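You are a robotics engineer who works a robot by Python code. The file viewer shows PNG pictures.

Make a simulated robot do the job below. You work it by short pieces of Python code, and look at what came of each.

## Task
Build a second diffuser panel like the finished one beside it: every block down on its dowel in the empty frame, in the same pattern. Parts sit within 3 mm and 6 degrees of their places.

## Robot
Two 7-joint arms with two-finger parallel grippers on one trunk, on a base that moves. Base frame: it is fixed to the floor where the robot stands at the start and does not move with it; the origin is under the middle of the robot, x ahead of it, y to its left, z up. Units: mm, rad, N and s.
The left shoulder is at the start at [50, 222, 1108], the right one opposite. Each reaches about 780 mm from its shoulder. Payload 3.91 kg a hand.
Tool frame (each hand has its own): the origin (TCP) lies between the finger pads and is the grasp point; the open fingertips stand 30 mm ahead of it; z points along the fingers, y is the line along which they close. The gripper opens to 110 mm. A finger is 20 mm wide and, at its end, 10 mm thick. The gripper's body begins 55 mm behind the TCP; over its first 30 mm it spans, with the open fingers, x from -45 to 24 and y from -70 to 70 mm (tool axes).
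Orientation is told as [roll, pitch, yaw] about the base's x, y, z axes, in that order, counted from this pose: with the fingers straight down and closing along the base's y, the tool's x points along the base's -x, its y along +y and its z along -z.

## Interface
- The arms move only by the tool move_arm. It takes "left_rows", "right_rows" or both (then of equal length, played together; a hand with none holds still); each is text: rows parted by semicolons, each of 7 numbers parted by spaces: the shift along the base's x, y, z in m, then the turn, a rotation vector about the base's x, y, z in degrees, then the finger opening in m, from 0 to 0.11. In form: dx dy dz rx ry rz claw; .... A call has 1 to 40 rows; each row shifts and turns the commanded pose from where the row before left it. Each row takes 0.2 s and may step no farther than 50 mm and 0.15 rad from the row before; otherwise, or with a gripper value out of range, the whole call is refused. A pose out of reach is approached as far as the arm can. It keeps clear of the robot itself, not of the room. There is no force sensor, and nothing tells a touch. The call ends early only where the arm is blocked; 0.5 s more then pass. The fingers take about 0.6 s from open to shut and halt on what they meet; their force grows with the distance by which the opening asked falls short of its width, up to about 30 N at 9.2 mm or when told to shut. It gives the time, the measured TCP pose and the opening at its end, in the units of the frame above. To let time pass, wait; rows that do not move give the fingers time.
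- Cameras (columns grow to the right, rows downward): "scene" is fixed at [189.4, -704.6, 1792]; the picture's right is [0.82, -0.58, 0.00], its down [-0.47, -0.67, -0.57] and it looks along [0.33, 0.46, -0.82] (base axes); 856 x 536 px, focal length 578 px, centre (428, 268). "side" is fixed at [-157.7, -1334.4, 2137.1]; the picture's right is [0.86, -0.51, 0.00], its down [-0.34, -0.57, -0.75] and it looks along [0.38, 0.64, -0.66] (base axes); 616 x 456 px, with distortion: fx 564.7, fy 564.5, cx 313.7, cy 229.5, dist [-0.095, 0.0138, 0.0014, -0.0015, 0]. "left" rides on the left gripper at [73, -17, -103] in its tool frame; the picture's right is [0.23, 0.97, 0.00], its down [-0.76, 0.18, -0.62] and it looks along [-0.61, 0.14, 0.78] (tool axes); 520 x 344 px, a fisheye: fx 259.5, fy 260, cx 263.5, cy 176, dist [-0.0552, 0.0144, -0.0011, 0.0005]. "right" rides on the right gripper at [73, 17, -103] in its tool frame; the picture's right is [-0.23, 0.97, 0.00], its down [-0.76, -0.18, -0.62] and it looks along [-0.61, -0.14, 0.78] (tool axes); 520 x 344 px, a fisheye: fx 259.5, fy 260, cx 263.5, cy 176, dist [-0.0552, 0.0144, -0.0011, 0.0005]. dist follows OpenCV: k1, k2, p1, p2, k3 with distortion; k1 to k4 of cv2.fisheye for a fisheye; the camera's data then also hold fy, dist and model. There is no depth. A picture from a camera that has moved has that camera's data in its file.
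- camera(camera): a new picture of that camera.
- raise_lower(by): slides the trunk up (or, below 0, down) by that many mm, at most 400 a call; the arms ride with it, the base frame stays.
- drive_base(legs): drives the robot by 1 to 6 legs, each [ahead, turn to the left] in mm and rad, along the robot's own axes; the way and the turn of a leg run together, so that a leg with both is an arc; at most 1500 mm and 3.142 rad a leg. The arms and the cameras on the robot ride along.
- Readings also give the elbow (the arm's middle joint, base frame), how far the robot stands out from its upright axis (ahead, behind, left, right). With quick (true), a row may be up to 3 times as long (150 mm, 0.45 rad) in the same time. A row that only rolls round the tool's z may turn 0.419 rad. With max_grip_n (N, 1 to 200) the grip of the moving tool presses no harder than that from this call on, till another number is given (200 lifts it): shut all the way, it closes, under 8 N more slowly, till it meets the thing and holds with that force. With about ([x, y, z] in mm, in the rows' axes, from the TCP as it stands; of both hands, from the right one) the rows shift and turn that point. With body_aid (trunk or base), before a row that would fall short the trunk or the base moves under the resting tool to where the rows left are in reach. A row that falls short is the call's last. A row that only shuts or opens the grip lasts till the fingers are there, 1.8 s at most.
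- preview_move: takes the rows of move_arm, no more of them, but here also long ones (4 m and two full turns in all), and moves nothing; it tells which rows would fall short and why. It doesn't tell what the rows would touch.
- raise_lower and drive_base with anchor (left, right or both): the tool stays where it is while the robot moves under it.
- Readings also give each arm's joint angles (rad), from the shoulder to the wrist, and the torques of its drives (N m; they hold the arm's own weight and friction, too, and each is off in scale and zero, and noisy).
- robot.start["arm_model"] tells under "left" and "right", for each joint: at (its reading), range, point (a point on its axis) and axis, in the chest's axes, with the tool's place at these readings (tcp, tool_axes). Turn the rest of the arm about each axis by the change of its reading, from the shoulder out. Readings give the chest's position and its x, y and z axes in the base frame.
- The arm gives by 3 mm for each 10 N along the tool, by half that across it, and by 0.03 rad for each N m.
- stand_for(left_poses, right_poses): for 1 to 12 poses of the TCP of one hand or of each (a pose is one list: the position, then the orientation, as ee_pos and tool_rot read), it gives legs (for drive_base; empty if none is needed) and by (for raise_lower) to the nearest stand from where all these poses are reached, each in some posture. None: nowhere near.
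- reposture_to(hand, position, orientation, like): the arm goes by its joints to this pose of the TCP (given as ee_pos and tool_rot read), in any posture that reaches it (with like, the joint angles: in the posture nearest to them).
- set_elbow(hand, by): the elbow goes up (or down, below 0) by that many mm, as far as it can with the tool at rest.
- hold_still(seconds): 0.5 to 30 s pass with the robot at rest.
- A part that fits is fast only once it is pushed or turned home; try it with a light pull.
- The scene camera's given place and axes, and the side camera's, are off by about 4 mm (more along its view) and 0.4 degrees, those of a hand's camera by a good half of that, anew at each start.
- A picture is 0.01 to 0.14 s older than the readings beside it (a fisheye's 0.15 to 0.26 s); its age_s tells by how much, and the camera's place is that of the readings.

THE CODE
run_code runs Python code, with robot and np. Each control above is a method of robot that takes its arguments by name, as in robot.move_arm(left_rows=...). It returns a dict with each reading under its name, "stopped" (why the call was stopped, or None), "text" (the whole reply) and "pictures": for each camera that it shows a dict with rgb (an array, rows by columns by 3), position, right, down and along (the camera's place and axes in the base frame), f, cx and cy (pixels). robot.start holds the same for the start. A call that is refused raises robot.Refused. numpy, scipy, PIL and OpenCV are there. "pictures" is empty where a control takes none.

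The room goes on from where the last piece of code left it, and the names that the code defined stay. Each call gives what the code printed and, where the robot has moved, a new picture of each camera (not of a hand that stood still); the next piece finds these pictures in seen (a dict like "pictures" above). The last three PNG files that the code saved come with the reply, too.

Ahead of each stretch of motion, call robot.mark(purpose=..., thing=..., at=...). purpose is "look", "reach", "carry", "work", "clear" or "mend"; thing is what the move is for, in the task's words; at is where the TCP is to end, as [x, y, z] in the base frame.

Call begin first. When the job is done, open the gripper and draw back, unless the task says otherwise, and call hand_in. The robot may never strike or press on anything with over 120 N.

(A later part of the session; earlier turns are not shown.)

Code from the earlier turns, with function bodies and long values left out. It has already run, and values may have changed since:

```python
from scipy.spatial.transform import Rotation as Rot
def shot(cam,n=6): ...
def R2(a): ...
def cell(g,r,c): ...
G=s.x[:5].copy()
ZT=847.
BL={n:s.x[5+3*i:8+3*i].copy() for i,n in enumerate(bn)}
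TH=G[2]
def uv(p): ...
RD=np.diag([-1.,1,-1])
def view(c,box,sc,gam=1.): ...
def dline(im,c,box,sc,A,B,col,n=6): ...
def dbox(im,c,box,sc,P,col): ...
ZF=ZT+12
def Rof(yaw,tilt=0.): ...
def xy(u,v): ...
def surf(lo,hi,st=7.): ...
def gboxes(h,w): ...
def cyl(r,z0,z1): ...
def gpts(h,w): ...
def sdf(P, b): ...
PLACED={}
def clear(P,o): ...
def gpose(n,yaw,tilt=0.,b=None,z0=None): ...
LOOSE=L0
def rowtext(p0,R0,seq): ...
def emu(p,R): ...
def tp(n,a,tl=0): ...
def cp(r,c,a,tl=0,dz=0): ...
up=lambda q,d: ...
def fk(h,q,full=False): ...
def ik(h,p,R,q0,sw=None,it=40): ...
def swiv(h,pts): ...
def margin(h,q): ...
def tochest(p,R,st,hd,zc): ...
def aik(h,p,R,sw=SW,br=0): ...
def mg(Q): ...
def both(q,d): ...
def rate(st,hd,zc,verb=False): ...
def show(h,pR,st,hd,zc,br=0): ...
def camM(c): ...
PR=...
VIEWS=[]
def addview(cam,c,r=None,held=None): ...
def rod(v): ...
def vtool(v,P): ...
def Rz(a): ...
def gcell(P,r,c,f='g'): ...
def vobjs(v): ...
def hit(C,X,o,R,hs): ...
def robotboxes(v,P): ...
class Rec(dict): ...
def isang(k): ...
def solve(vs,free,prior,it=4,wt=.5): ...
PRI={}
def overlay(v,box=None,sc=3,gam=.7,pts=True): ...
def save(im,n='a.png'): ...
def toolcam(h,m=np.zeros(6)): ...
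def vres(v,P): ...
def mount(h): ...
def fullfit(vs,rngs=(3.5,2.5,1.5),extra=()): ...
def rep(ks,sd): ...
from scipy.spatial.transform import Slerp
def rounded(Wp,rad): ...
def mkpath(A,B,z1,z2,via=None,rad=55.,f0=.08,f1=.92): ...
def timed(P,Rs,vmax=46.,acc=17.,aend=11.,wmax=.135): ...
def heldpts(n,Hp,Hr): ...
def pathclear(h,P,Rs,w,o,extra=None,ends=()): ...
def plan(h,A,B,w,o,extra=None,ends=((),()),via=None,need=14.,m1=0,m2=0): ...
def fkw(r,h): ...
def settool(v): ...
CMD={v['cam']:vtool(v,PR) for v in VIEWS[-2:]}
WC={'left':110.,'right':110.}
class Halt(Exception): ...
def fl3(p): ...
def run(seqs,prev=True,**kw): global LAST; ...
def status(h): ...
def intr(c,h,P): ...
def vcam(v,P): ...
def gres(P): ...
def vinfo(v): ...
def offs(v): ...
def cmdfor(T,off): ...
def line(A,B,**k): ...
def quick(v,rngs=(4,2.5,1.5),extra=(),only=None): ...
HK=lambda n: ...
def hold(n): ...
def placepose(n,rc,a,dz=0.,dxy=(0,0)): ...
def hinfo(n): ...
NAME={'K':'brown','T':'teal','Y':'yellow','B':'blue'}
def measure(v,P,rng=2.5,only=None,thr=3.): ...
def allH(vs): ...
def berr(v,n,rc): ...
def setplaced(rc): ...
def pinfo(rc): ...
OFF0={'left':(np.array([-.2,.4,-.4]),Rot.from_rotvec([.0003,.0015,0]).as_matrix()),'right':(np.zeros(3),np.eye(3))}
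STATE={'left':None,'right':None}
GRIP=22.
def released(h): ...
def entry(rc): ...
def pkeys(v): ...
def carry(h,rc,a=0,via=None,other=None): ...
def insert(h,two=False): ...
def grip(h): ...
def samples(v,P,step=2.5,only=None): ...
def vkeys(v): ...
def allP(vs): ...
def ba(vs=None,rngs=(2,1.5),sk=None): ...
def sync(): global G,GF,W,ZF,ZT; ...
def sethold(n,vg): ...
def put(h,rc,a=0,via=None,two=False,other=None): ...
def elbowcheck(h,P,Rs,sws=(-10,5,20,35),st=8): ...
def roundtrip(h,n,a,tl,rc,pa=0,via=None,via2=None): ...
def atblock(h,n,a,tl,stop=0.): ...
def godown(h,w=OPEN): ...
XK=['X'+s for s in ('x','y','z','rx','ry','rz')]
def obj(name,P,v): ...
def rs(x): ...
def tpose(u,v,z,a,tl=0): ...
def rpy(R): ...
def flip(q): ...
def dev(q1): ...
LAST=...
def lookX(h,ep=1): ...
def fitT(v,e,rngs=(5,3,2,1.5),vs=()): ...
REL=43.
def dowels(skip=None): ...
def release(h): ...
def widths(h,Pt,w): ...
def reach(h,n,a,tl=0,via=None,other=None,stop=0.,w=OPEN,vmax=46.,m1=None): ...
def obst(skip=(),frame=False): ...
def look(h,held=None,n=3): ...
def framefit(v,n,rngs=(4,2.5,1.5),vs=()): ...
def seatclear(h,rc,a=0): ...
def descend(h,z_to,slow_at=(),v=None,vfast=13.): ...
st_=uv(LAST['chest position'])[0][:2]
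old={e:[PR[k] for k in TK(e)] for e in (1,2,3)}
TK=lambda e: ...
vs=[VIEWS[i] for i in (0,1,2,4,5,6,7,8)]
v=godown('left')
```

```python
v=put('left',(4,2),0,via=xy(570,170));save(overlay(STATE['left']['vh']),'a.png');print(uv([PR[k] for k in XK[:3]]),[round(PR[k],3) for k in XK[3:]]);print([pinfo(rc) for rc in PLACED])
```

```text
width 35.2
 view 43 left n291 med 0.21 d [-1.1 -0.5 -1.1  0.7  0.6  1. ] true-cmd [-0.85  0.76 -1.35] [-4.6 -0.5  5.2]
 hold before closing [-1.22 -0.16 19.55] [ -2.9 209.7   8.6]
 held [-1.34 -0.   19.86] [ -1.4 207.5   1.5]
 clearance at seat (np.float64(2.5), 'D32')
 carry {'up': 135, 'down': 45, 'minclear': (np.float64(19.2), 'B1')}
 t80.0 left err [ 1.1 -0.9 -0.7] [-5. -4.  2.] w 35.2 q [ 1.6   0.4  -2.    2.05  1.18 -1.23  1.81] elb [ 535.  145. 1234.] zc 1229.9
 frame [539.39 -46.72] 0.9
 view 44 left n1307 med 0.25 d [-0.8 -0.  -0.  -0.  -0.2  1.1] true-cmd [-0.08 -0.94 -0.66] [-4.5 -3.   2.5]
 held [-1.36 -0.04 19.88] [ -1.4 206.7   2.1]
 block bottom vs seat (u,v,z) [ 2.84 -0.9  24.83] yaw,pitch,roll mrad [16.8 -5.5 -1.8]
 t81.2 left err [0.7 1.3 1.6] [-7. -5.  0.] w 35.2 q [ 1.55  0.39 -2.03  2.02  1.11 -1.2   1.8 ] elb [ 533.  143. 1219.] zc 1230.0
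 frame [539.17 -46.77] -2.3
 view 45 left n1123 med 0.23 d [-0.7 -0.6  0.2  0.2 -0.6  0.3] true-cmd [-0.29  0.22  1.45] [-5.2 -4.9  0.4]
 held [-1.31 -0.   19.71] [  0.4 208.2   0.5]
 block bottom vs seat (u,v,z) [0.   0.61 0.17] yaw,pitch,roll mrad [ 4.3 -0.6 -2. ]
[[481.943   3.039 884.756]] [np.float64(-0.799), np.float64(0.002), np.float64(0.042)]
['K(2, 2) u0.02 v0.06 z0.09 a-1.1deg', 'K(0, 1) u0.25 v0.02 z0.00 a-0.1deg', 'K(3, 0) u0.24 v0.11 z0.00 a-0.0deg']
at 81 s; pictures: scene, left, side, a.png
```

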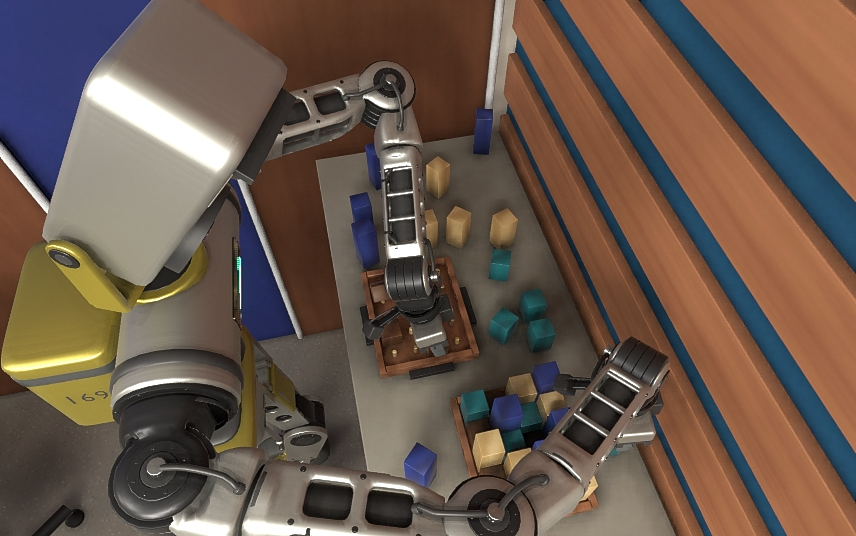

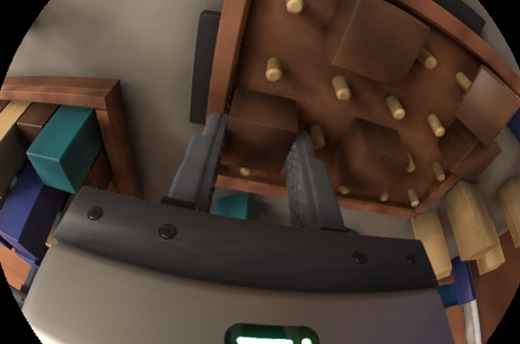

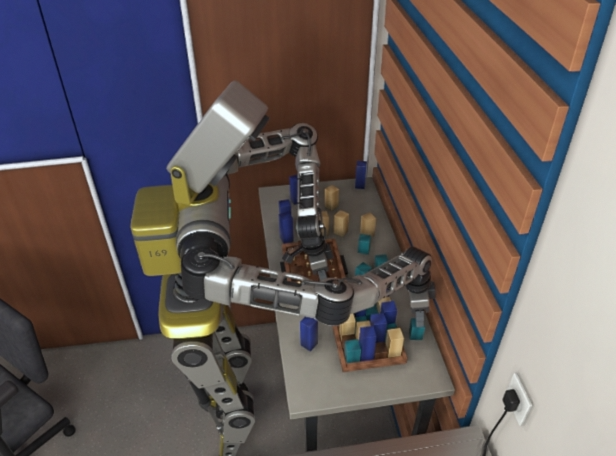

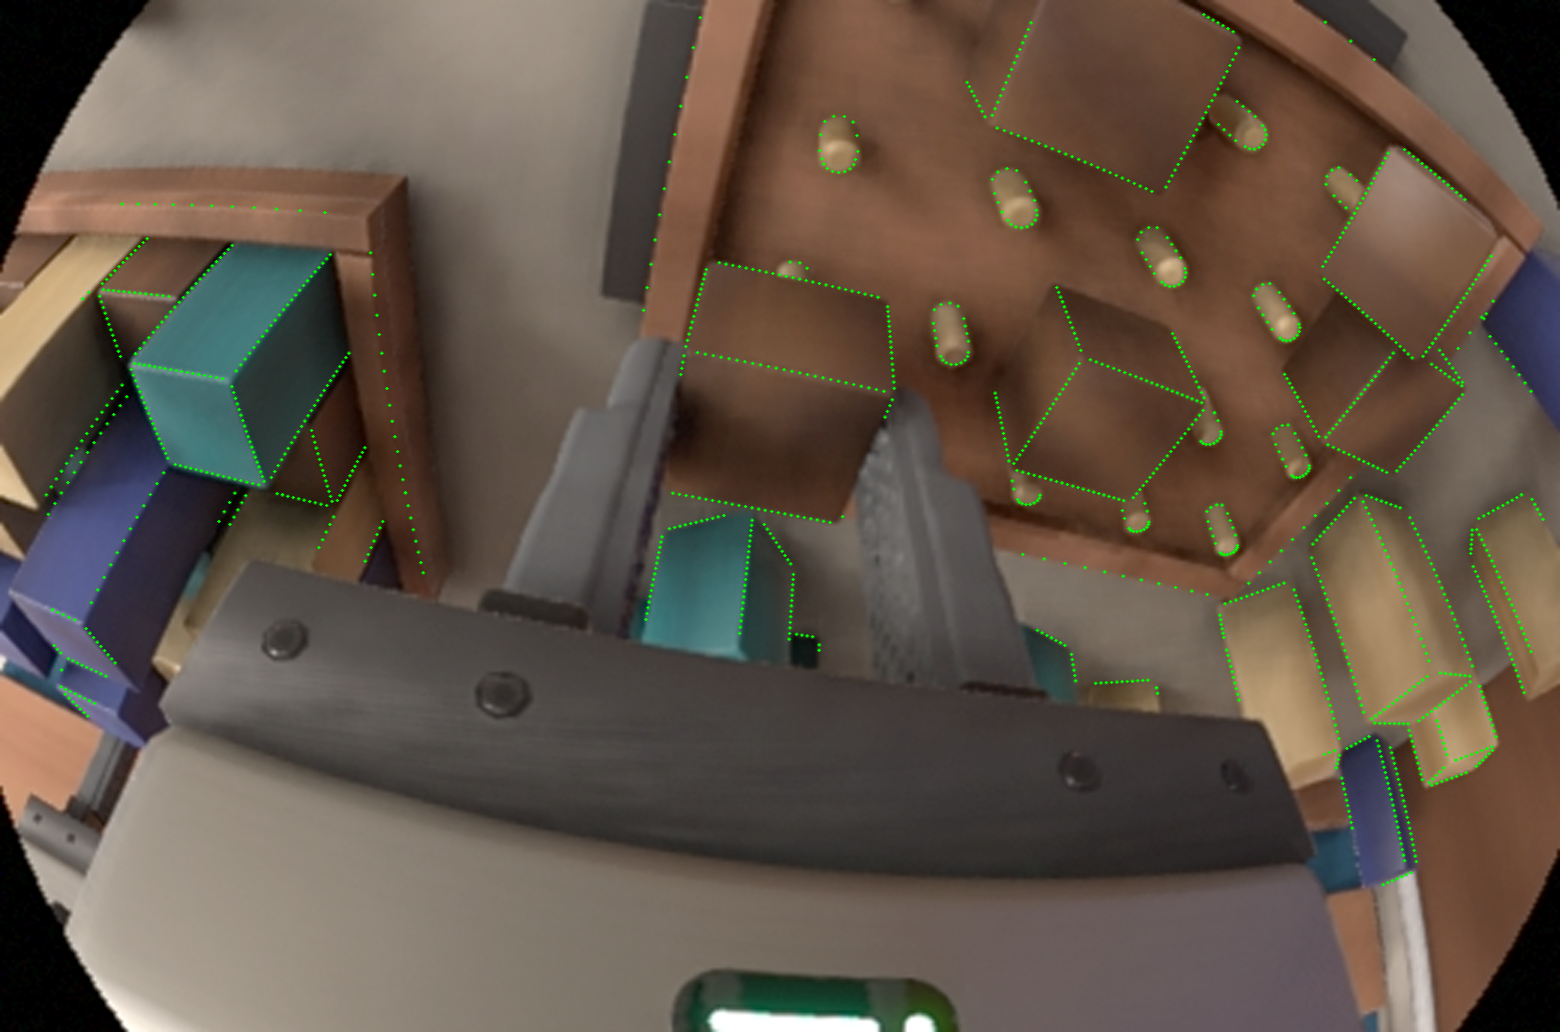

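```python
PR['Xz']=max(PR['Xz'],885.6)
def Xpose(): o,R,hs=obj('LX',PR,{});return o,R
oX,RX=Xpose();res_=[]
rimo={'rim':np.r_[G[:2]+R2(G[2])@[-83.6,0],G[2],5.6,108,ZT,ZT+24]}
base=obst(['X']);base['P42']=np.r_[cell(G,4,2),G[2],18,18,ZT,ZF+30];base.update(dowels((1,0)));base.update(rimo)
base={k:b for k,b in base.items() if np.hypot(*(b[:2]-oX[:2]))<200 or k=='rim'}
gy_,gz_=np.meshgrid(np.arange(-9.5,10),np.arange(-20.5,30));pad=np.c_[gy_.ravel(),np.zeros(gy_.size),gz_.ravel()]
def Xgrasp(al,dv,dz):
    oX,RX=Xpose();R=Rof(TH+PR['Xrz']*0-np.pi/2+(G[2]-TH),np.radians(al));tip=oX+Rz(TH)@[0,dv,dz];return tip-R[:,2]*30,R
for al in (0,10,20,25):
    for dv in (-8,-6,-4,-2,0):
        for dz in (3,5,7,9,11):
            p,R=Xgrasp(al,dv,dz);c1=clear(gpts('left',45)@R.T+p,base)
            l=(pad@R.T+p-oX)@RX;area=int(((np.abs(l[:,1])<17)&(np.abs(l[:,2])<14)).sum())
            Rt=Rz(G[2])@RX.T;p2=np.r_[cell(G,1,0),ZF+15-2]+Rt@(p-oX);c2=clear(gpts('left',43)@(Rt@R).T+p2,base)
            res_.append((min(c1[0],c2[0]),al,dv,dz,area,c1,c2))
for r_ in sorted([r for r in res_ if r[4]>170],key=lambda r:-r[0])[:12]: print(r_)
```

```text
(np.float64(2.6), 20, -4, 7, 208, (np.float64(2.6), 'P01'), (np.float64(3.0), 'D11'))
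(np.float64(2.4), 25, -6, 7, 208, (np.float64(3.0), 'P01'), (np.float64(2.4), 'D11'))
(np.float64(2.0), 20, -6, 7, 201, (np.float64(3.7), 'P01'), (np.float64(2.0), 'rim'))
(np.float64(1.9), 10, -4, 7, 200, (np.float64(2.4), 'P01'), (np.float64(1.9), 'rim'))
(np.float64(1.6), 25, -4, 7, 208, (np.float64(1.6), 'P01'), (np.float64(2.5), 'D11'))
(np.float64(1.4), 25, -8, 7, 201, (np.float64(4.8), 'P01'), (np.float64(1.4), 'rim'))
(np.float64(1.4), 25, -6, 5, 252, (np.float64(2.6), 'P01'), (np.float64(1.4), 'rim'))
(np.float64(1.2), 25, -2, 7, 203, (np.float64(1.2), 'P01'), (np.float64(2.5), 'D11'))
(np.float64(0.9), 20, -4, 5, 249, (np.float64(0.9), 'P01'), (np.float64(2.0), 'rim'))
(np.float64(0.9), 20, -2, 7, 203, (np.float64(0.9), 'P01'), (np.float64(2.5), 'D11'))
(np.float64(0.6), 0, -4, 7, 195, (np.float64(2.3), 'P01'), (np.float64(0.6), 'rim'))
(np.float64(0.6), 20, -8, 7, 192, (np.float64(5.4), 'P01'), (np.float64(0.6), 'rim'))
at 81 s; pictures: none, as the robot has not moved
```

```python
res_=[]
for al in (10,15,20,25):
    for dv in (-7,-5,-3,-1):
        for dz in (8,9,10,11):
            p,R=Xgrasp(al,dv,dz);c1=clear(gpts('left',45)@R.T+p,base)
            l=(pad@R.T+p-oX)@RX;area=int(((np.abs(l[:,1])<17)&(np.abs(l[:,2])<14)).sum())
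            Rt=Rz(G[2])@RX.T;p2=np.r_[cell(G,1,0),ZF+15-1]+Rt@(p-oX);c2=clear(gpts('left',42)@(Rt@R).T+p2,base)
            res_.append((min(c1[0],c2[0]),al,dv,dz,area,c1,c2))
for r_ in sorted([r for r in res_ if r[4]>125],key=lambda r:-r[0])[:12]: print(r_)
```

```text
(np.float64(4.2), 25, -5, 10, 149, (np.float64(4.2), 'P01'), (np.float64(4.5), 'D11'))
(np.float64(4.2), 25, -5, 11, 130, (np.float64(4.2), 'P01'), (np.float64(5.0), 'D11'))
(np.float64(4.1), 20, -7, 10, 139, (np.float64(5.9), 'P01'), (np.float64(4.1), 'D11'))
(np.float64(4.0), 25, -7, 11, 130, (np.float64(6.2), 'P01'), (np.float64(4.0), 'D11'))
(np.float64(3.9), 20, -5, 8, 184, (np.float64(3.9), 'P01'), (np.float64(4.0), 'D11'))
(np.float64(3.9), 20, -5, 9, 162, (np.float64(3.9), 'P01'), (np.float64(4.6), 'D11'))
(np.float64(3.9), 20, -5, 10, 144, (np.float64(3.9), 'P01'), (np.float64(5.1), 'D11'))
(np.float64(3.9), 20, -5, 11, 126, (np.float64(3.9), 'P01'), (np.float64(5.7), 'D11'))
(np.float64(3.8), 25, -5, 9, 167, (np.float64(3.8), 'P01'), (np.float64(4.0), 'D11'))
(np.float64(3.7), 10, -5, 10, 136, (np.float64(3.7), 'P01'), (np.float64(4.3), 'rim'))
(np.float64(3.7), 15, -5, 10, 140, (np.float64(3.7), 'P01'), (np.float64(5.0), 'rim'))
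(np.float64(3.6), 15, -7, 10, 134, (np.float64(5.6), 'P01'), (np.float64(3.6), 'rim'))
at 81 s; pictures: none, as the robot has not moved
```

```python
def release(h,rel=None,rise=20.):
    rel=rel or REL;s=STATE[h];e,rv=s['fin'];p,R=CMD[h];seq=[];rc=s['rc']
    robot.mark(purpose='clear',thing='placed '+NAME[s['n'][0]]+' block',at=fl3(p+[0,0,rise]))
    if np.abs(e[:2]).max()>.9:
        p=p+np.r_[-R2(G[2])@e[:2],2.];seq=[(p,R,GRIP),(p,R,GRIP)];s['fin']=(e*.2,rv);print(' nudged')
    run({h:seq+[(p,R,rel)]},prev=False);w=LAST[h+'_gripper_width'];print(' released, width',w,'t',LAST['clock'])
    if w<rel-2.5: raise Halt('not open')
    released(h);return rc
def riserows(h,rise=18.):
    p,R=CMD[h];return [(p+[0,0,rise*f],R,WC[h]) for f in (.3,1.)]
h='left'
rc=release(h);run({h:riserows(h,20)+[(CMD[h][0]+[0,0,24],CMD[h][1],WC[h])]},prev=False);status(h)
v=look(h);v['lag']=True;vkeys(v);framefit(v,None,(5,3,1.5));vinfo(v);print([pinfo(rc) for rc in PLACED]);print(uv([PR[k] for k in XK[:3]]),[round(PR[k],3) for k in XK[3:]])
Tg=Xgrasp(20,-5.5,9);B=cmdfor(up(Tg,35),OFF0[h]);o=obst(frame=True);o.pop('table')
P,Rs,info=plan(h,CMD[h],B,45,o,None,(['frame'],[]),None,m1=0,m2=15);print(info)
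Pt,Rt=timed(P,Rs,aend=9,acc=14);seq=list(zip(Pt,Rt,widths(h,Pt,46)))
robot.mark(purpose='mend',thing='brown block that leans on its dowel',at=fl3(Tg[0]))
run({h:seq+[seq[-1]]});status(h)
vx=look(h);framefit(vx,None,(4,3,2,1.5));vinfo(vx);print(uv([PR[k] for k in XK[:3]]),[round(PR[k],3) for k in XK[3:]]);save(overlay(vx))
```

```text
released, width 43.2 t 81.8
 t82.7 left err [ 0.5  0.4 -0.3] [-4.  1. -3.] w 43.2 q [ 1.59  0.41 -1.99  2.05  1.18 -1.24  1.78] elb [ 533.  147. 1231.] zc 1229.9
 frame [539.06 -46.73] -3.3
 view 46 left n1270 med 0.23 d [-1.2 -0.9 -3.4  0.1 -0.9  0. ] true-cmd [-0.48 -1.04 -3.7 ] [-2.6  0.5 -1. ]
['K(2, 2) u-0.24 v-0.24 z0.09 a-0.9deg', 'K(0, 1) u0.06 v-0.53 z0.00 a0.0deg', 'K(3, 0) u0.29 v0.10 z0.00 a-0.0deg', 'K(4, 2) u-0.23 v0.61 z0.00 a0.5deg']
[[481.912   3.333 884.562]] [np.float64(-0.795), np.float64(0.007), np.float64(0.044)]
{'up': 0, 'down': 15, 'minclear': (np.float64(11.5), 'P42')}
 t86.4 left err [ 0.9  1.1 -1.4] [-4.  4.  2.] w 46.2 q [ 1.71  1.21 -2.16  2.38  1.4  -0.89 -0.4 ] elb [ 380.  323. 1237.] zc 1231.9
 frame [539.04 -46.97] -2.0
 view 47 left n840 med 0.27 d [-1.   0.1 -0.3 -1.5  0.8 -0.8] true-cmd [-0.57  1.47 -1.57] [-7.1  4.3  0.7]
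[[480.681   4.45  889.407]] [np.float64(-0.76), np.float64(-0.009), np.float64(0.059)]
at 86 s; pictures: scene, left, side, a.png
```

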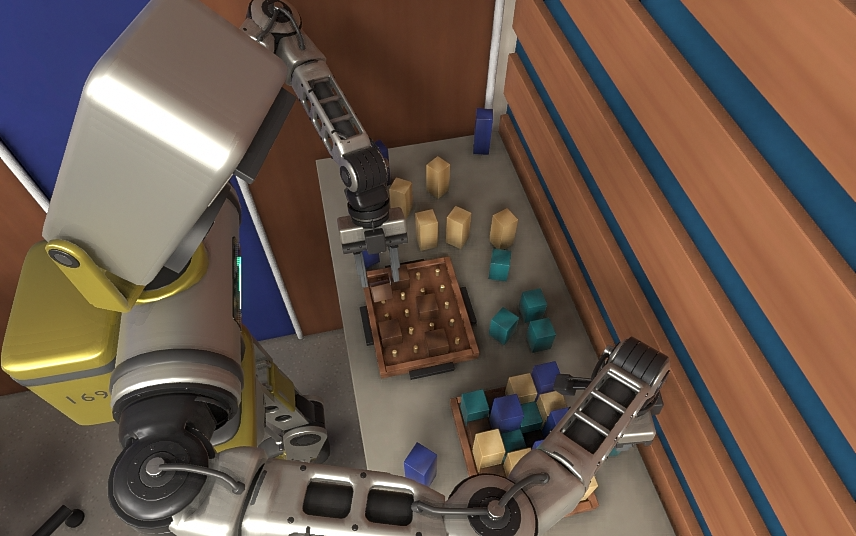

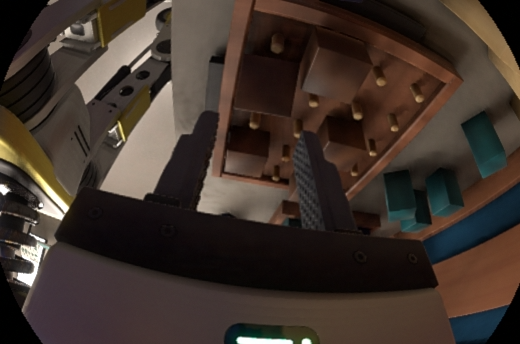

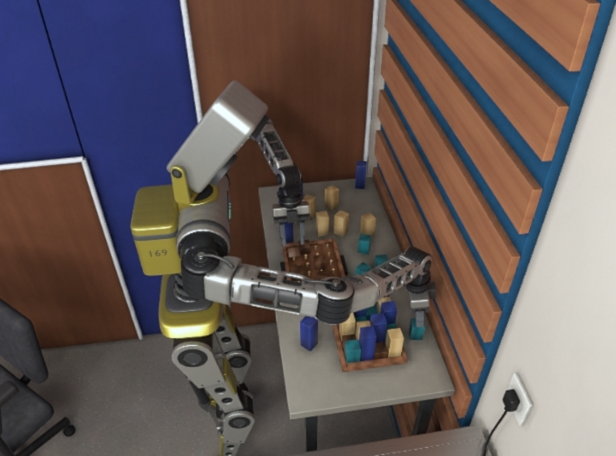

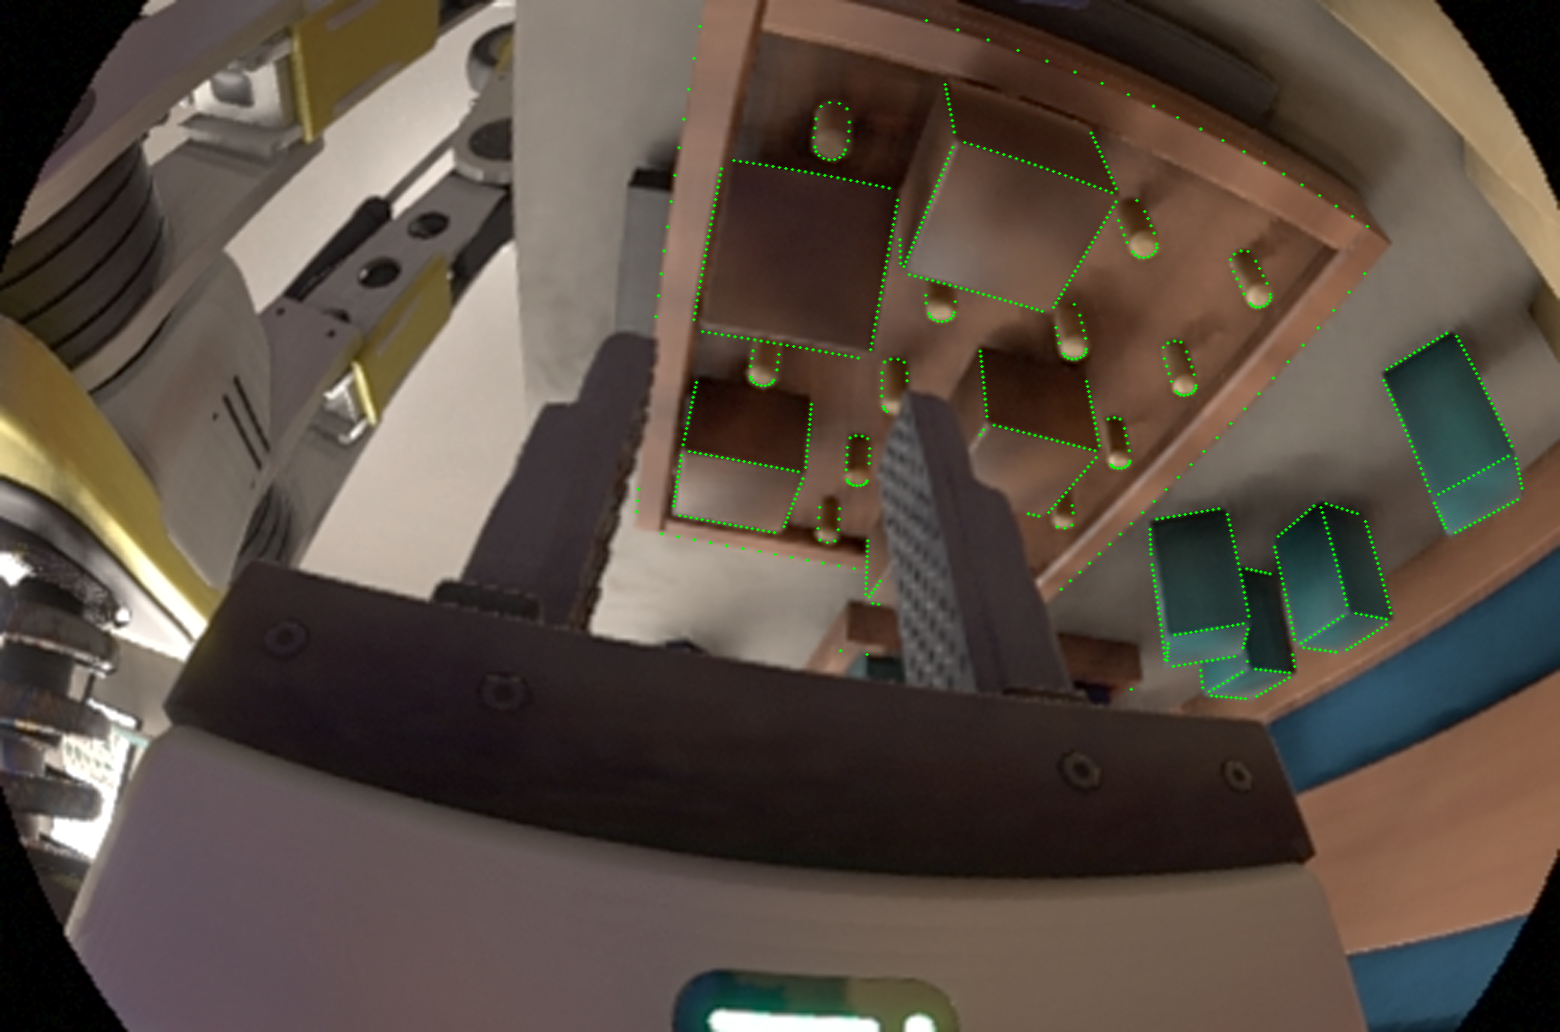

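```python
sv=addview('scene',shot('scene',5),LAST);sv['loose']['X']='X'
vs=[vx,VIEWS[46],VIEWS[44],sv]
for k in XK: PRI.pop(k,None)
PR.update(zip(XK,[*xy(481.5,3.3),885.8,-.80,0,.04]))
for rng in (2,1.5,1.2):
    for u in vs: measure(u,PR,rng)
    sd=solve(vs,XK+[k for u in vs for k in vkeys(u)],PRI,it=3)
print(uv([PR[k] for k in XK[:3]]),[round(PR[k],3) for k in XK[3:]],sd['Xz']);vinfo(vx)
save(np.hstack([overlay(vx,(215,20,325,135),7,.5),overlay(VIEWS[46],(410,30,520,145),7,.6)]))
```

```text
[[481.616   2.421 886.223]] [np.float64(-0.757), np.float64(-0.008), np.float64(0.05)] 0.10395040576378656
 view 47 left n821 med 0.23 d [-0.9  0.1 -0.4 -1.9  1.1 -1.5] true-cmd [-0.52  1.51 -1.62] [-7.4  4.6  0. ]
at 86 s; pictures: a.png
```

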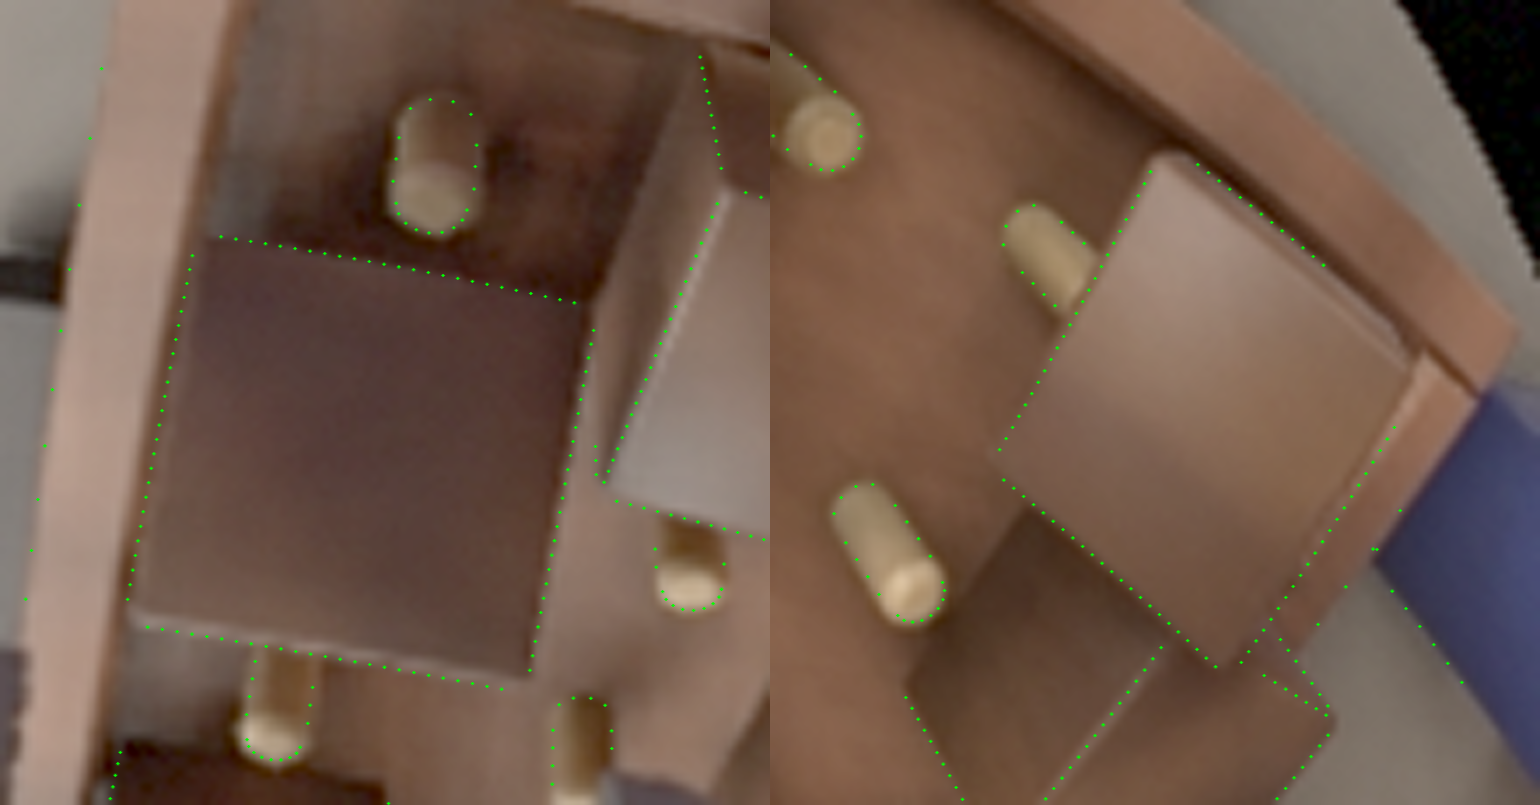

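```python
def Xgrasp(al,dv,dz):
    oX,RX=Xpose();R=Rof(TH+.02-np.pi/2,np.radians(al));tip=oX+Rz(TH)@[0,dv,dz];return tip-R[:,2]*30,R
Tg=Xgrasp(20,-5.,9);o=obst(['X']);o.update(dowels((1,0)));print(clear(gpts('left',46)@Tg[1].T+Tg[0],o))
op,oR=offs(vx);off=(.6*op+.4*OFF0[h][0],rod(.6*Rot.from_matrix(oR).as_rotvec()))
Pt,Rt=line(CMD[h],cmdfor(Tg,off),vmax=14,acc=7,aend=4);seq=[(p,R,46) for p,R in zip(Pt,Rt)]
run({h:seq+[seq[-1]]});status(h)
v=look(h);framefit(v,None,(4,2,1.5));vinfo(v);p,R=vtool(v,PR);print('err',Rz(TH).T@(p-Tg[0]));print(uv([PR[k] for k in XK[:3]]),[round(PR[k],3) for k in XK[3:]])
if np.abs(p-Tg[0]).max()<2.5:
    run({h:[CMD[h]+(GRIP,)]},prev=False);status(h)
    vc=look(h);framefit(vc,None,(3,2,1.5));vinfo(vc);print(uv([PR[k] for k in XK[:3]]),[round(PR[k],3) for k in XK[3:]]);save(overlay(vc,gam=.55))
```

```text
(np.float64(3.6), 'P01')
 t87.7 left err [ 0.1 -1.4  0.5] [-6. -1. -1.] w 46.2 q [ 1.62  1.17 -2.16  2.35  1.3  -0.84 -0.32] elb [ 394.  317. 1220.] zc 1226.4
 frame [538.8  -46.74] -2.8
 view 49 left n769 med 0.24 d [-0.6  0.1  0.6 -1.3  2.1  0. ] true-cmd [-0.4  -1.12  1.77] [-6.2  0.9  0.7]
err [ 0.812 -2.197  2.861]
[[481.308   2.471 885.788]] [np.float64(-0.762), np.float64(0.006), np.float64(0.049)]
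at 88 s; pictures: scene, left, side
```

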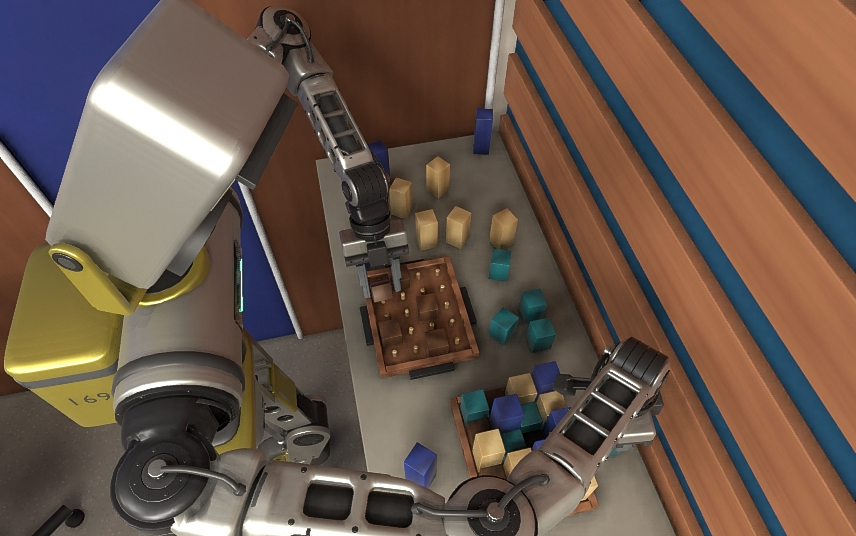

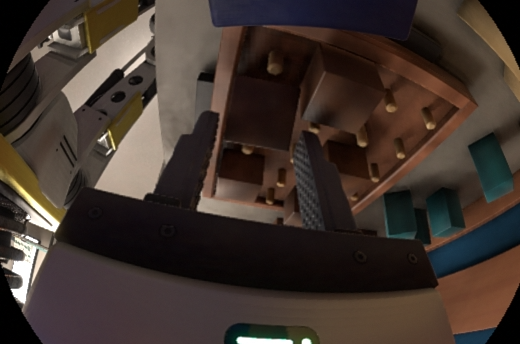

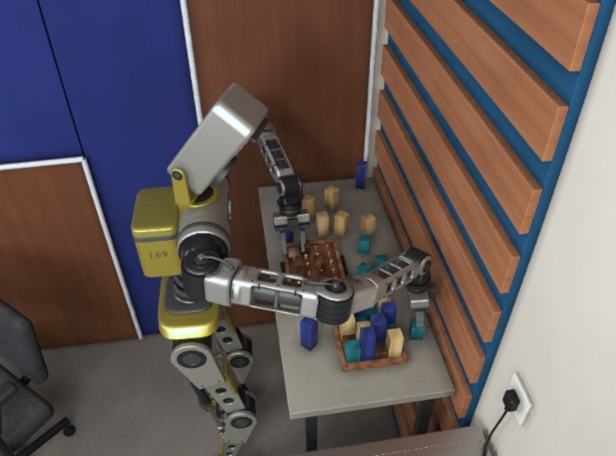

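```python
p0,R0=CMD[h];p1=p0+Rz(TH)@[-.8,1.6,-2.4]
run({h:[(p1,R0,46),(p1,R0,46),(p1,R0,GRIP)]},prev=False);status(h)
vc=look(h);framefit(vc,None,(4,2,1.5));vinfo(vc);p,R=vtool(vc,PR);print('err',Rz(TH).T@(p-Tg[0]));print(uv([PR[k] for k in XK[:3]]),[round(PR[k],3) for k in XK[3:]]);save(overlay(vc,gam=.55))
```

```text
t88.7 left err [-0.6 -1.  -0.3] [-6. -1. -1.] w 35.4 q [ 1.61  1.18 -2.17  2.35  1.28 -0.84 -0.33] elb [ 386.  317. 1220.] zc 1226.4
 frame [538.63 -46.68] -3.1
 view 50 left n700 med 0.24 d [-0.1  0.2 -1.2 -1.   0.3  0.8] true-cmd [-0.58 -0.48 -0.83] [-6.5 -0.7  0.7]
err [-0.39  -0.065 -2.143]
[[481.205   2.462 885.286]] [np.float64(-0.762), np.float64(0.022), np.float64(0.047)]
at 89 s; pictures: scene, left, side, a.png
```

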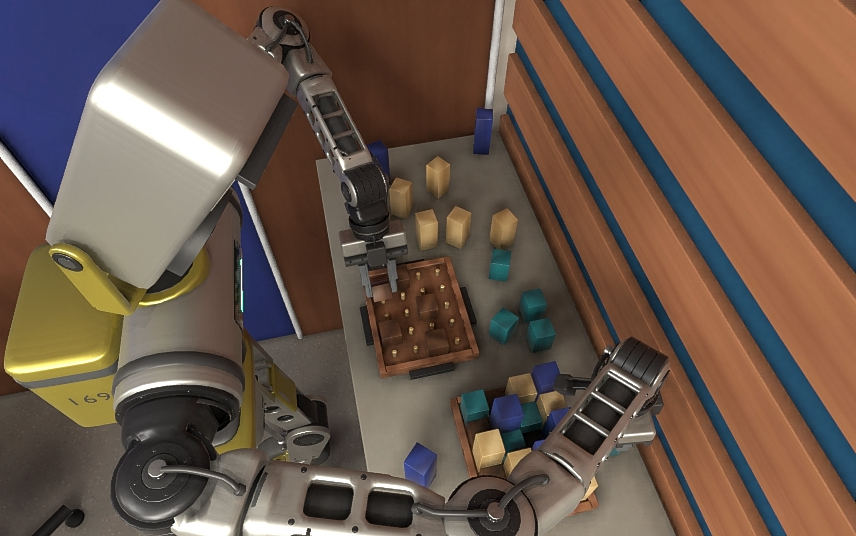

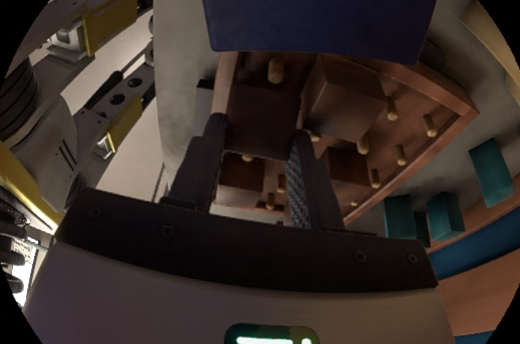

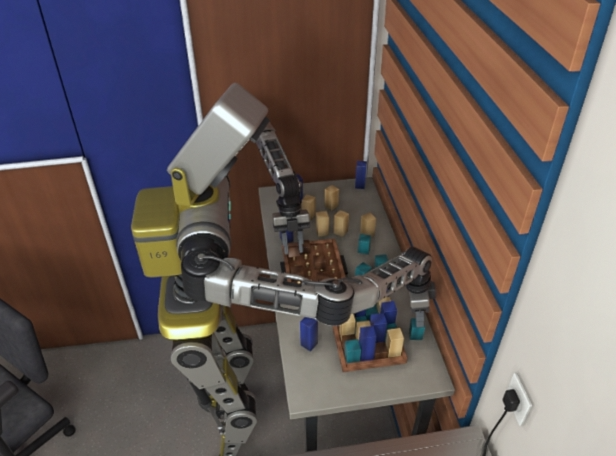

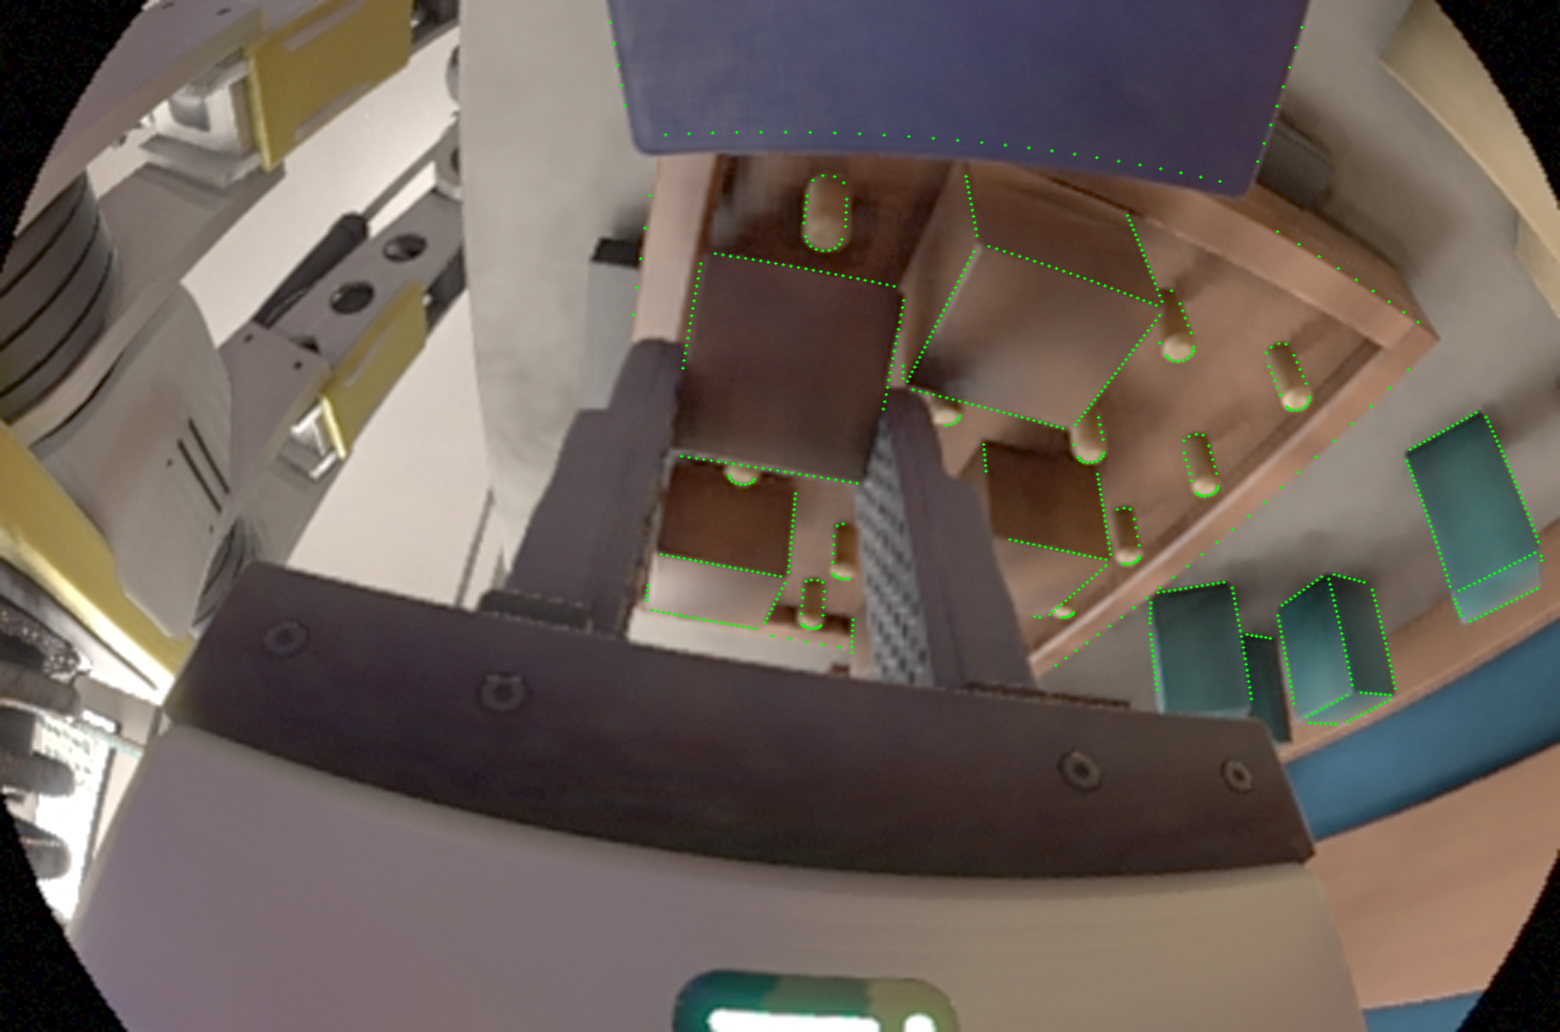

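```python
n='K2';PR['Xz']=885.8;PR['Xrx']=-.765;oX,RX=Xpose();p,R=vtool(vc,PR)
Rb=RX@Rz(-np.pi/2);t=R.T@(oX+RX[:,2]*15-p);r=Rot.from_matrix(R.T@Rb@RD).as_rotvec();print(t,r)
for k,val,sg in zip(HK(n),[t[0],0,t[2],0,r[1],0],[.6,.3,.6,.006,.012,.006]): PR[k]=val;PRI[k]=(val,sg)
XIN=False;vc['loose'].pop('X');vc['held']=n;quick(vc,(2,1.5),HK(n));hinfo(n)
STATE[h]=s=dict(n=n,vc=vc,rc=(1,0),pa=-90);rc=(1,0)
o=obst();o.update(dowels((1,0)));o.update(rimo)
pp,RR=placepose(n,rc,-90,-1);print('seat',clear(gpts(h,42)@RR.T+pp,o),Rot.from_matrix(RR@RD.T).as_euler('ZYX',degrees=True))
Hp,Hr=hold(n);cen=Hp-Hr[:,2]*15   # block centre in the tool frame
A_=(p,R);B_=placepose(n,rc,-90,27);c0=p+R@cen;c1=B_[0]+B_[1]@cen;print(uv(c0),uv(c1))
sl=Slerp([0,1],Rot.from_matrix([R,B_[1]]));ss=np.linspace(0,1,60);Ps=[];Rs=[]
for x in ss:
    fz=np.clip(x/.4,0,1);fz=np.sin(fz*np.pi/2);f=np.clip((x-.27)/.73,0,1);f=f*f*(3-2*f)*.5+.5*f
    cc=np.r_[c0[:2]+f*(c1-c0)[:2]+xy(0,1.)*np.sin(np.pi*min(x/.5,1)),c0[2]+fz*(c1[2]-c0[2]+3)-3*np.clip((x-.7)/.3,0,1)];Rr=sl(f).as_matrix();Ps.append(cc-Rr@cen);Rs.append(Rr)
Ps=np.array(Ps);Rs=np.array(Rs);hp=heldpts(n,Hp,Hr);oo=dict(o);oo['D10']=np.r_[cell(G,1,0),G[2],3.5,3.5,ZF,ZF+16]
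for i in range(0,60,5): print(i,clear(gpts(h,36)@Rs[i].T+Ps[i],o),clear(surf(np.array([-18,-18,-30.]),np.array([18,18,0.]),2)@Hr.T@Rs[i].T+Hp@Rs[i].T+Ps[i],oo))
```

```text
[13.365 -0.056 21.367] [ 0.008 -0.415 -0.036]
 held [13.45 -0.29 21.3 ] [   2.  -418.9   -3.4]
seat (np.float64(3.3), 'D11') [-111.961   24.002    0.079]
[[480.961   2.526 885.868]] [[481.774  -8.521 904.575]]
0 (np.float64(3.6), 'P01') (np.float64(-2.9), 'D10')
5 (np.float64(5.6), 'P01') (np.float64(0.9), 'D10')
10 (np.float64(11.1), 'P01') (np.float64(3.0), 'P01')
15 (np.float64(15.7), 'P01') (np.float64(3.0), 'P01')
20 (np.float64(18.9), 'P01') (np.float64(3.0), 'P01')
25 (np.float64(20.3), 'P01') (np.float64(2.9), 'P01')
30 (np.float64(21.5), 'P01') (np.float64(2.8), 'P01')
35 (np.float64(22.7), 'P01') (np.float64(2.8), 'P01')
40 (np.float64(24.1), 'P01') (np.float64(2.7), 'P01')
45 (np.float64(25.0), 'P01') (np.float64(2.8), 'P01')
50 (np.float64(25.7), 'P01') (np.float64(2.7), 'P01')
55 (np.float64(26.2), 'P01') (np.float64(2.8), 'P01')
at 89 s; pictures: none, as the robot has not moved
```

```python
Pt,Rt=timed(Ps,Rs,vmax=30,acc=6,aend=8,wmax=.12);op,oR=offs(vc);seq=[]
for i,(p_,R_) in enumerate(zip(Pt,Rt)):
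    f=(i+1)/len(Pt);seq.append(cmdfor((p_,R_),((1-f*.5)*op+f*.5*OFF0[h][0],oR))+(GRIP,))
print(len(seq),uv([q[0] for q in seq]).round(1)[:4])
robot.mark(purpose='mend',thing='brown block back on its dowel',at=fl3(placepose(n,rc,-90)[0]))
run({h:seq+[seq[-1]]});status(h)
v=look(h,n);framefit(v,n,vs=[vc]);vinfo(v);hinfo(n);s['err']=berr(v,n,rc);s['vh']=v;save(overlay(v,gam=.6))
```

```text
13 [[481.4   8.5 926.1]
 [481.4   9.  935.4]
 [481.5   7.1 943. ]
 [481.6   3.3 944. ]]
 t91.7 left err [-1.1 -0.7 -2.1] [1. 2. 3.] w 35.4 q [ 1.64  0.39 -2.12  2.16  1.44 -1.52  0.24] elb [ 534.  144. 1239.] zc 1228.4
 frame [538.54 -46.62] -4.1
 view 51 left n754 med 0.30 d [-1.1 -1.5  0.5 -2.2  0.4  0.2] true-cmd [-1.67 -2.23 -0.69] [-1.2  2.7  4.8]
 held [13.45 -0.32 21.53] [   1.9 -417.    -5.6]
 block bottom vs seat (u,v,z) [-0.6  -2.54 26.73] yaw,pitch,roll mrad [ 7.   5.8 -4.6]
at 92 s; pictures: scene, left, side, a.png
```

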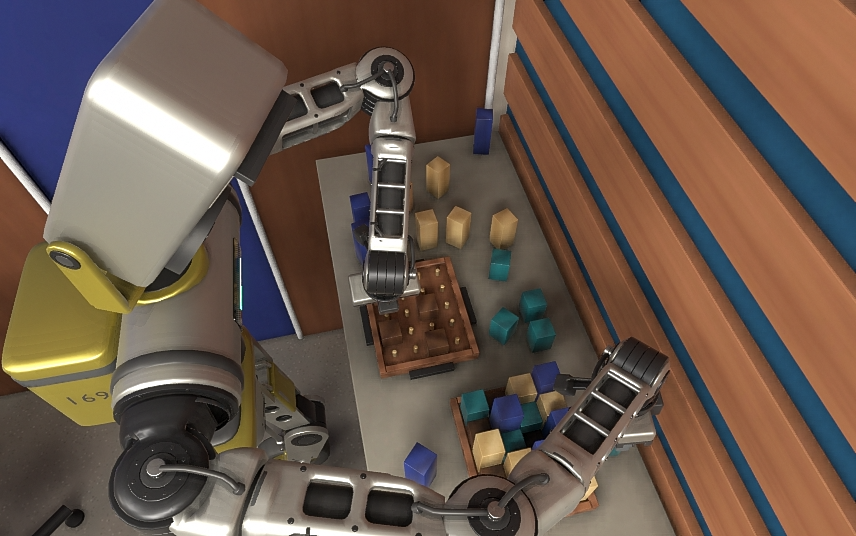

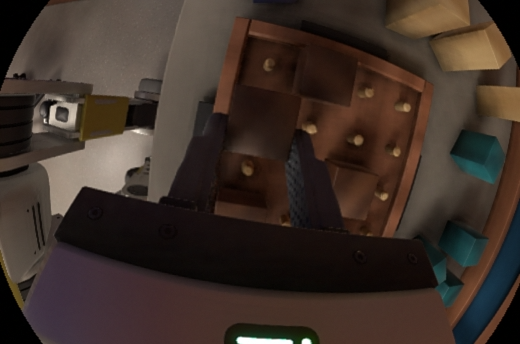

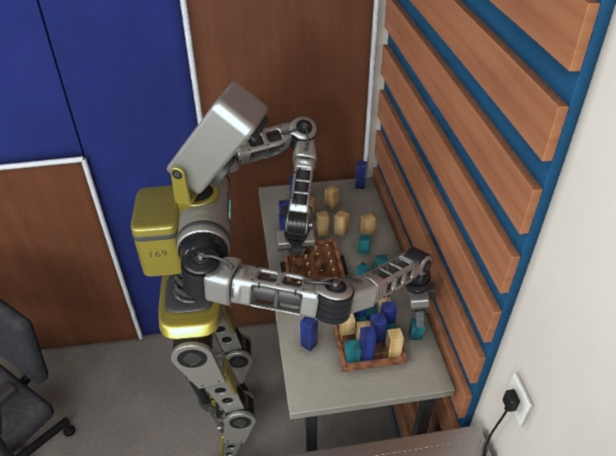

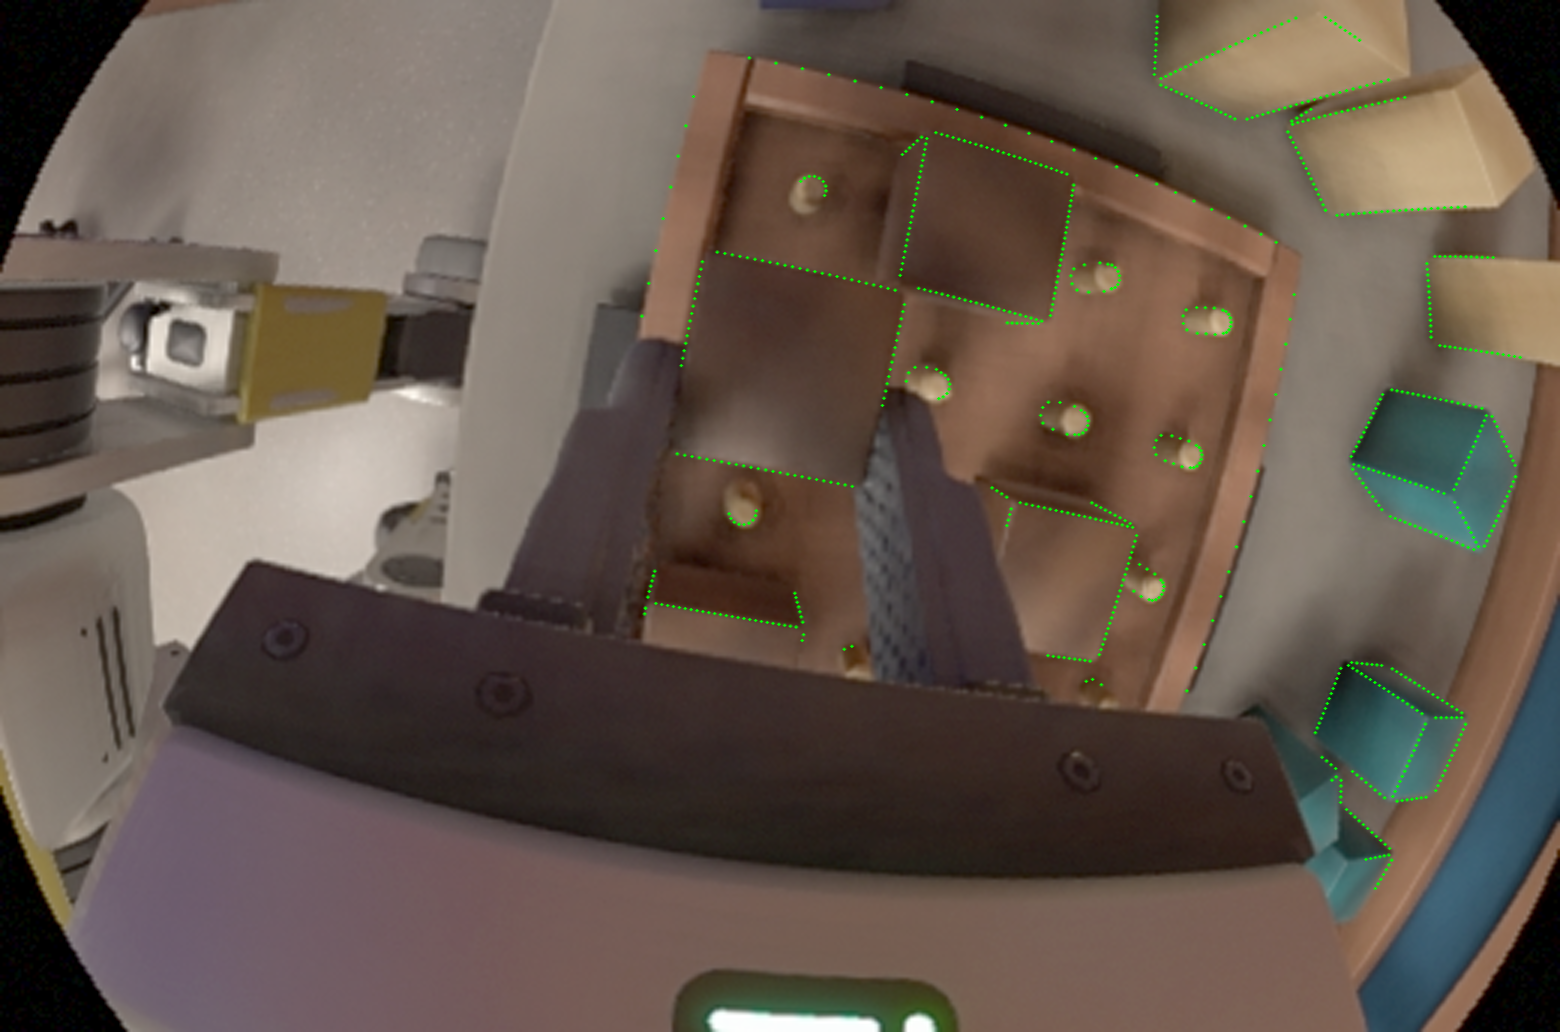

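```python
def insert(h,two=False,press=-2.):
    s=STATE[h];n,rc=s['n'],s['rc'];e,rv=s['err']
    if np.abs(e[:2]).max()>4 or np.abs(rv).max()>.03: raise Halt('hover off')
    dz=PR['dh']-PR['fl']+.5;en=entry(rc);v=None
    if two:
        seq=descend(h,dz+2.5,[en] if en>dz+5 and en<e[2] else []);run({h:seq+[seq[-1]]},prev=False);status(h)
        v=look(h,n);framefit(v,n,(3,2,1.5),vs=[s['vh']]);vinfo(v);s['err']=berr(v,n,rc)
        if abs(s['err'][0][2]-dz-2.5)>3.5: raise Halt('blocked on the way down')
    seq=descend(h,press,sorted({en,dz}),v);run({h:seq+[seq[-1]]},prev=False);status(h)
    v=look(h,n);framefit(v,n,(4,2,1.5));vinfo(v);hinfo(n);s['fin']=berr(v,n,rc);s['vf']=v
    if abs(s['fin'][0][2])>1.2: raise Halt('not seated')
    return v
v=insert('left',two=True,press=-1.2);save(overlay(v,gam=.6))
```

```text
t92.5 left err [ 0.   0.5 -0.3] [-2.  2.  2.] w 35.4 q [ 1.63  0.4  -2.13  2.16  1.4  -1.5   0.24] elb [ 533.  143. 1234.] zc 1228.4
 frame [538.49 -46.8 ] -4.3
 view 52 left n732 med 0.20 d [-1.1 -1.6 -0.9 -0.4  0.4 -1.3] true-cmd [-0.45 -0.74 -1.53] [-0.9  2.7  1.2]
 block bottom vs seat (u,v,z) [ 0.7   1.13 17.12] yaw,pitch,roll mrad [-1.4  2.   0.3]
 t93.5 left err [-0.5 -0.2 -0.2] [ 9.  0. -1.] w 35.4 q [ 1.59  0.38 -2.15  2.13  1.36 -1.49  0.25] elb [ 535.  138. 1222.] zc 1228.5
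 frame [538.41 -46.86] -3.0
 view 53 left n746 med 0.25 d [-0.8 -1.6 -0.1 -1.5 -0.1 -0.8] true-cmd [-0.83 -0.98 -0.21] [ 6.6 -1.5 -1.6]
 held [13.29 -0.27 22.04] [   0.2 -413.7   -0.5]
 block bottom vs seat (u,v,z) [-0.16  0.17  0.38] yaw,pitch,roll mrad [-7.  10.1  1.2]
at 93 s; pictures: scene, left, side, a.png
```

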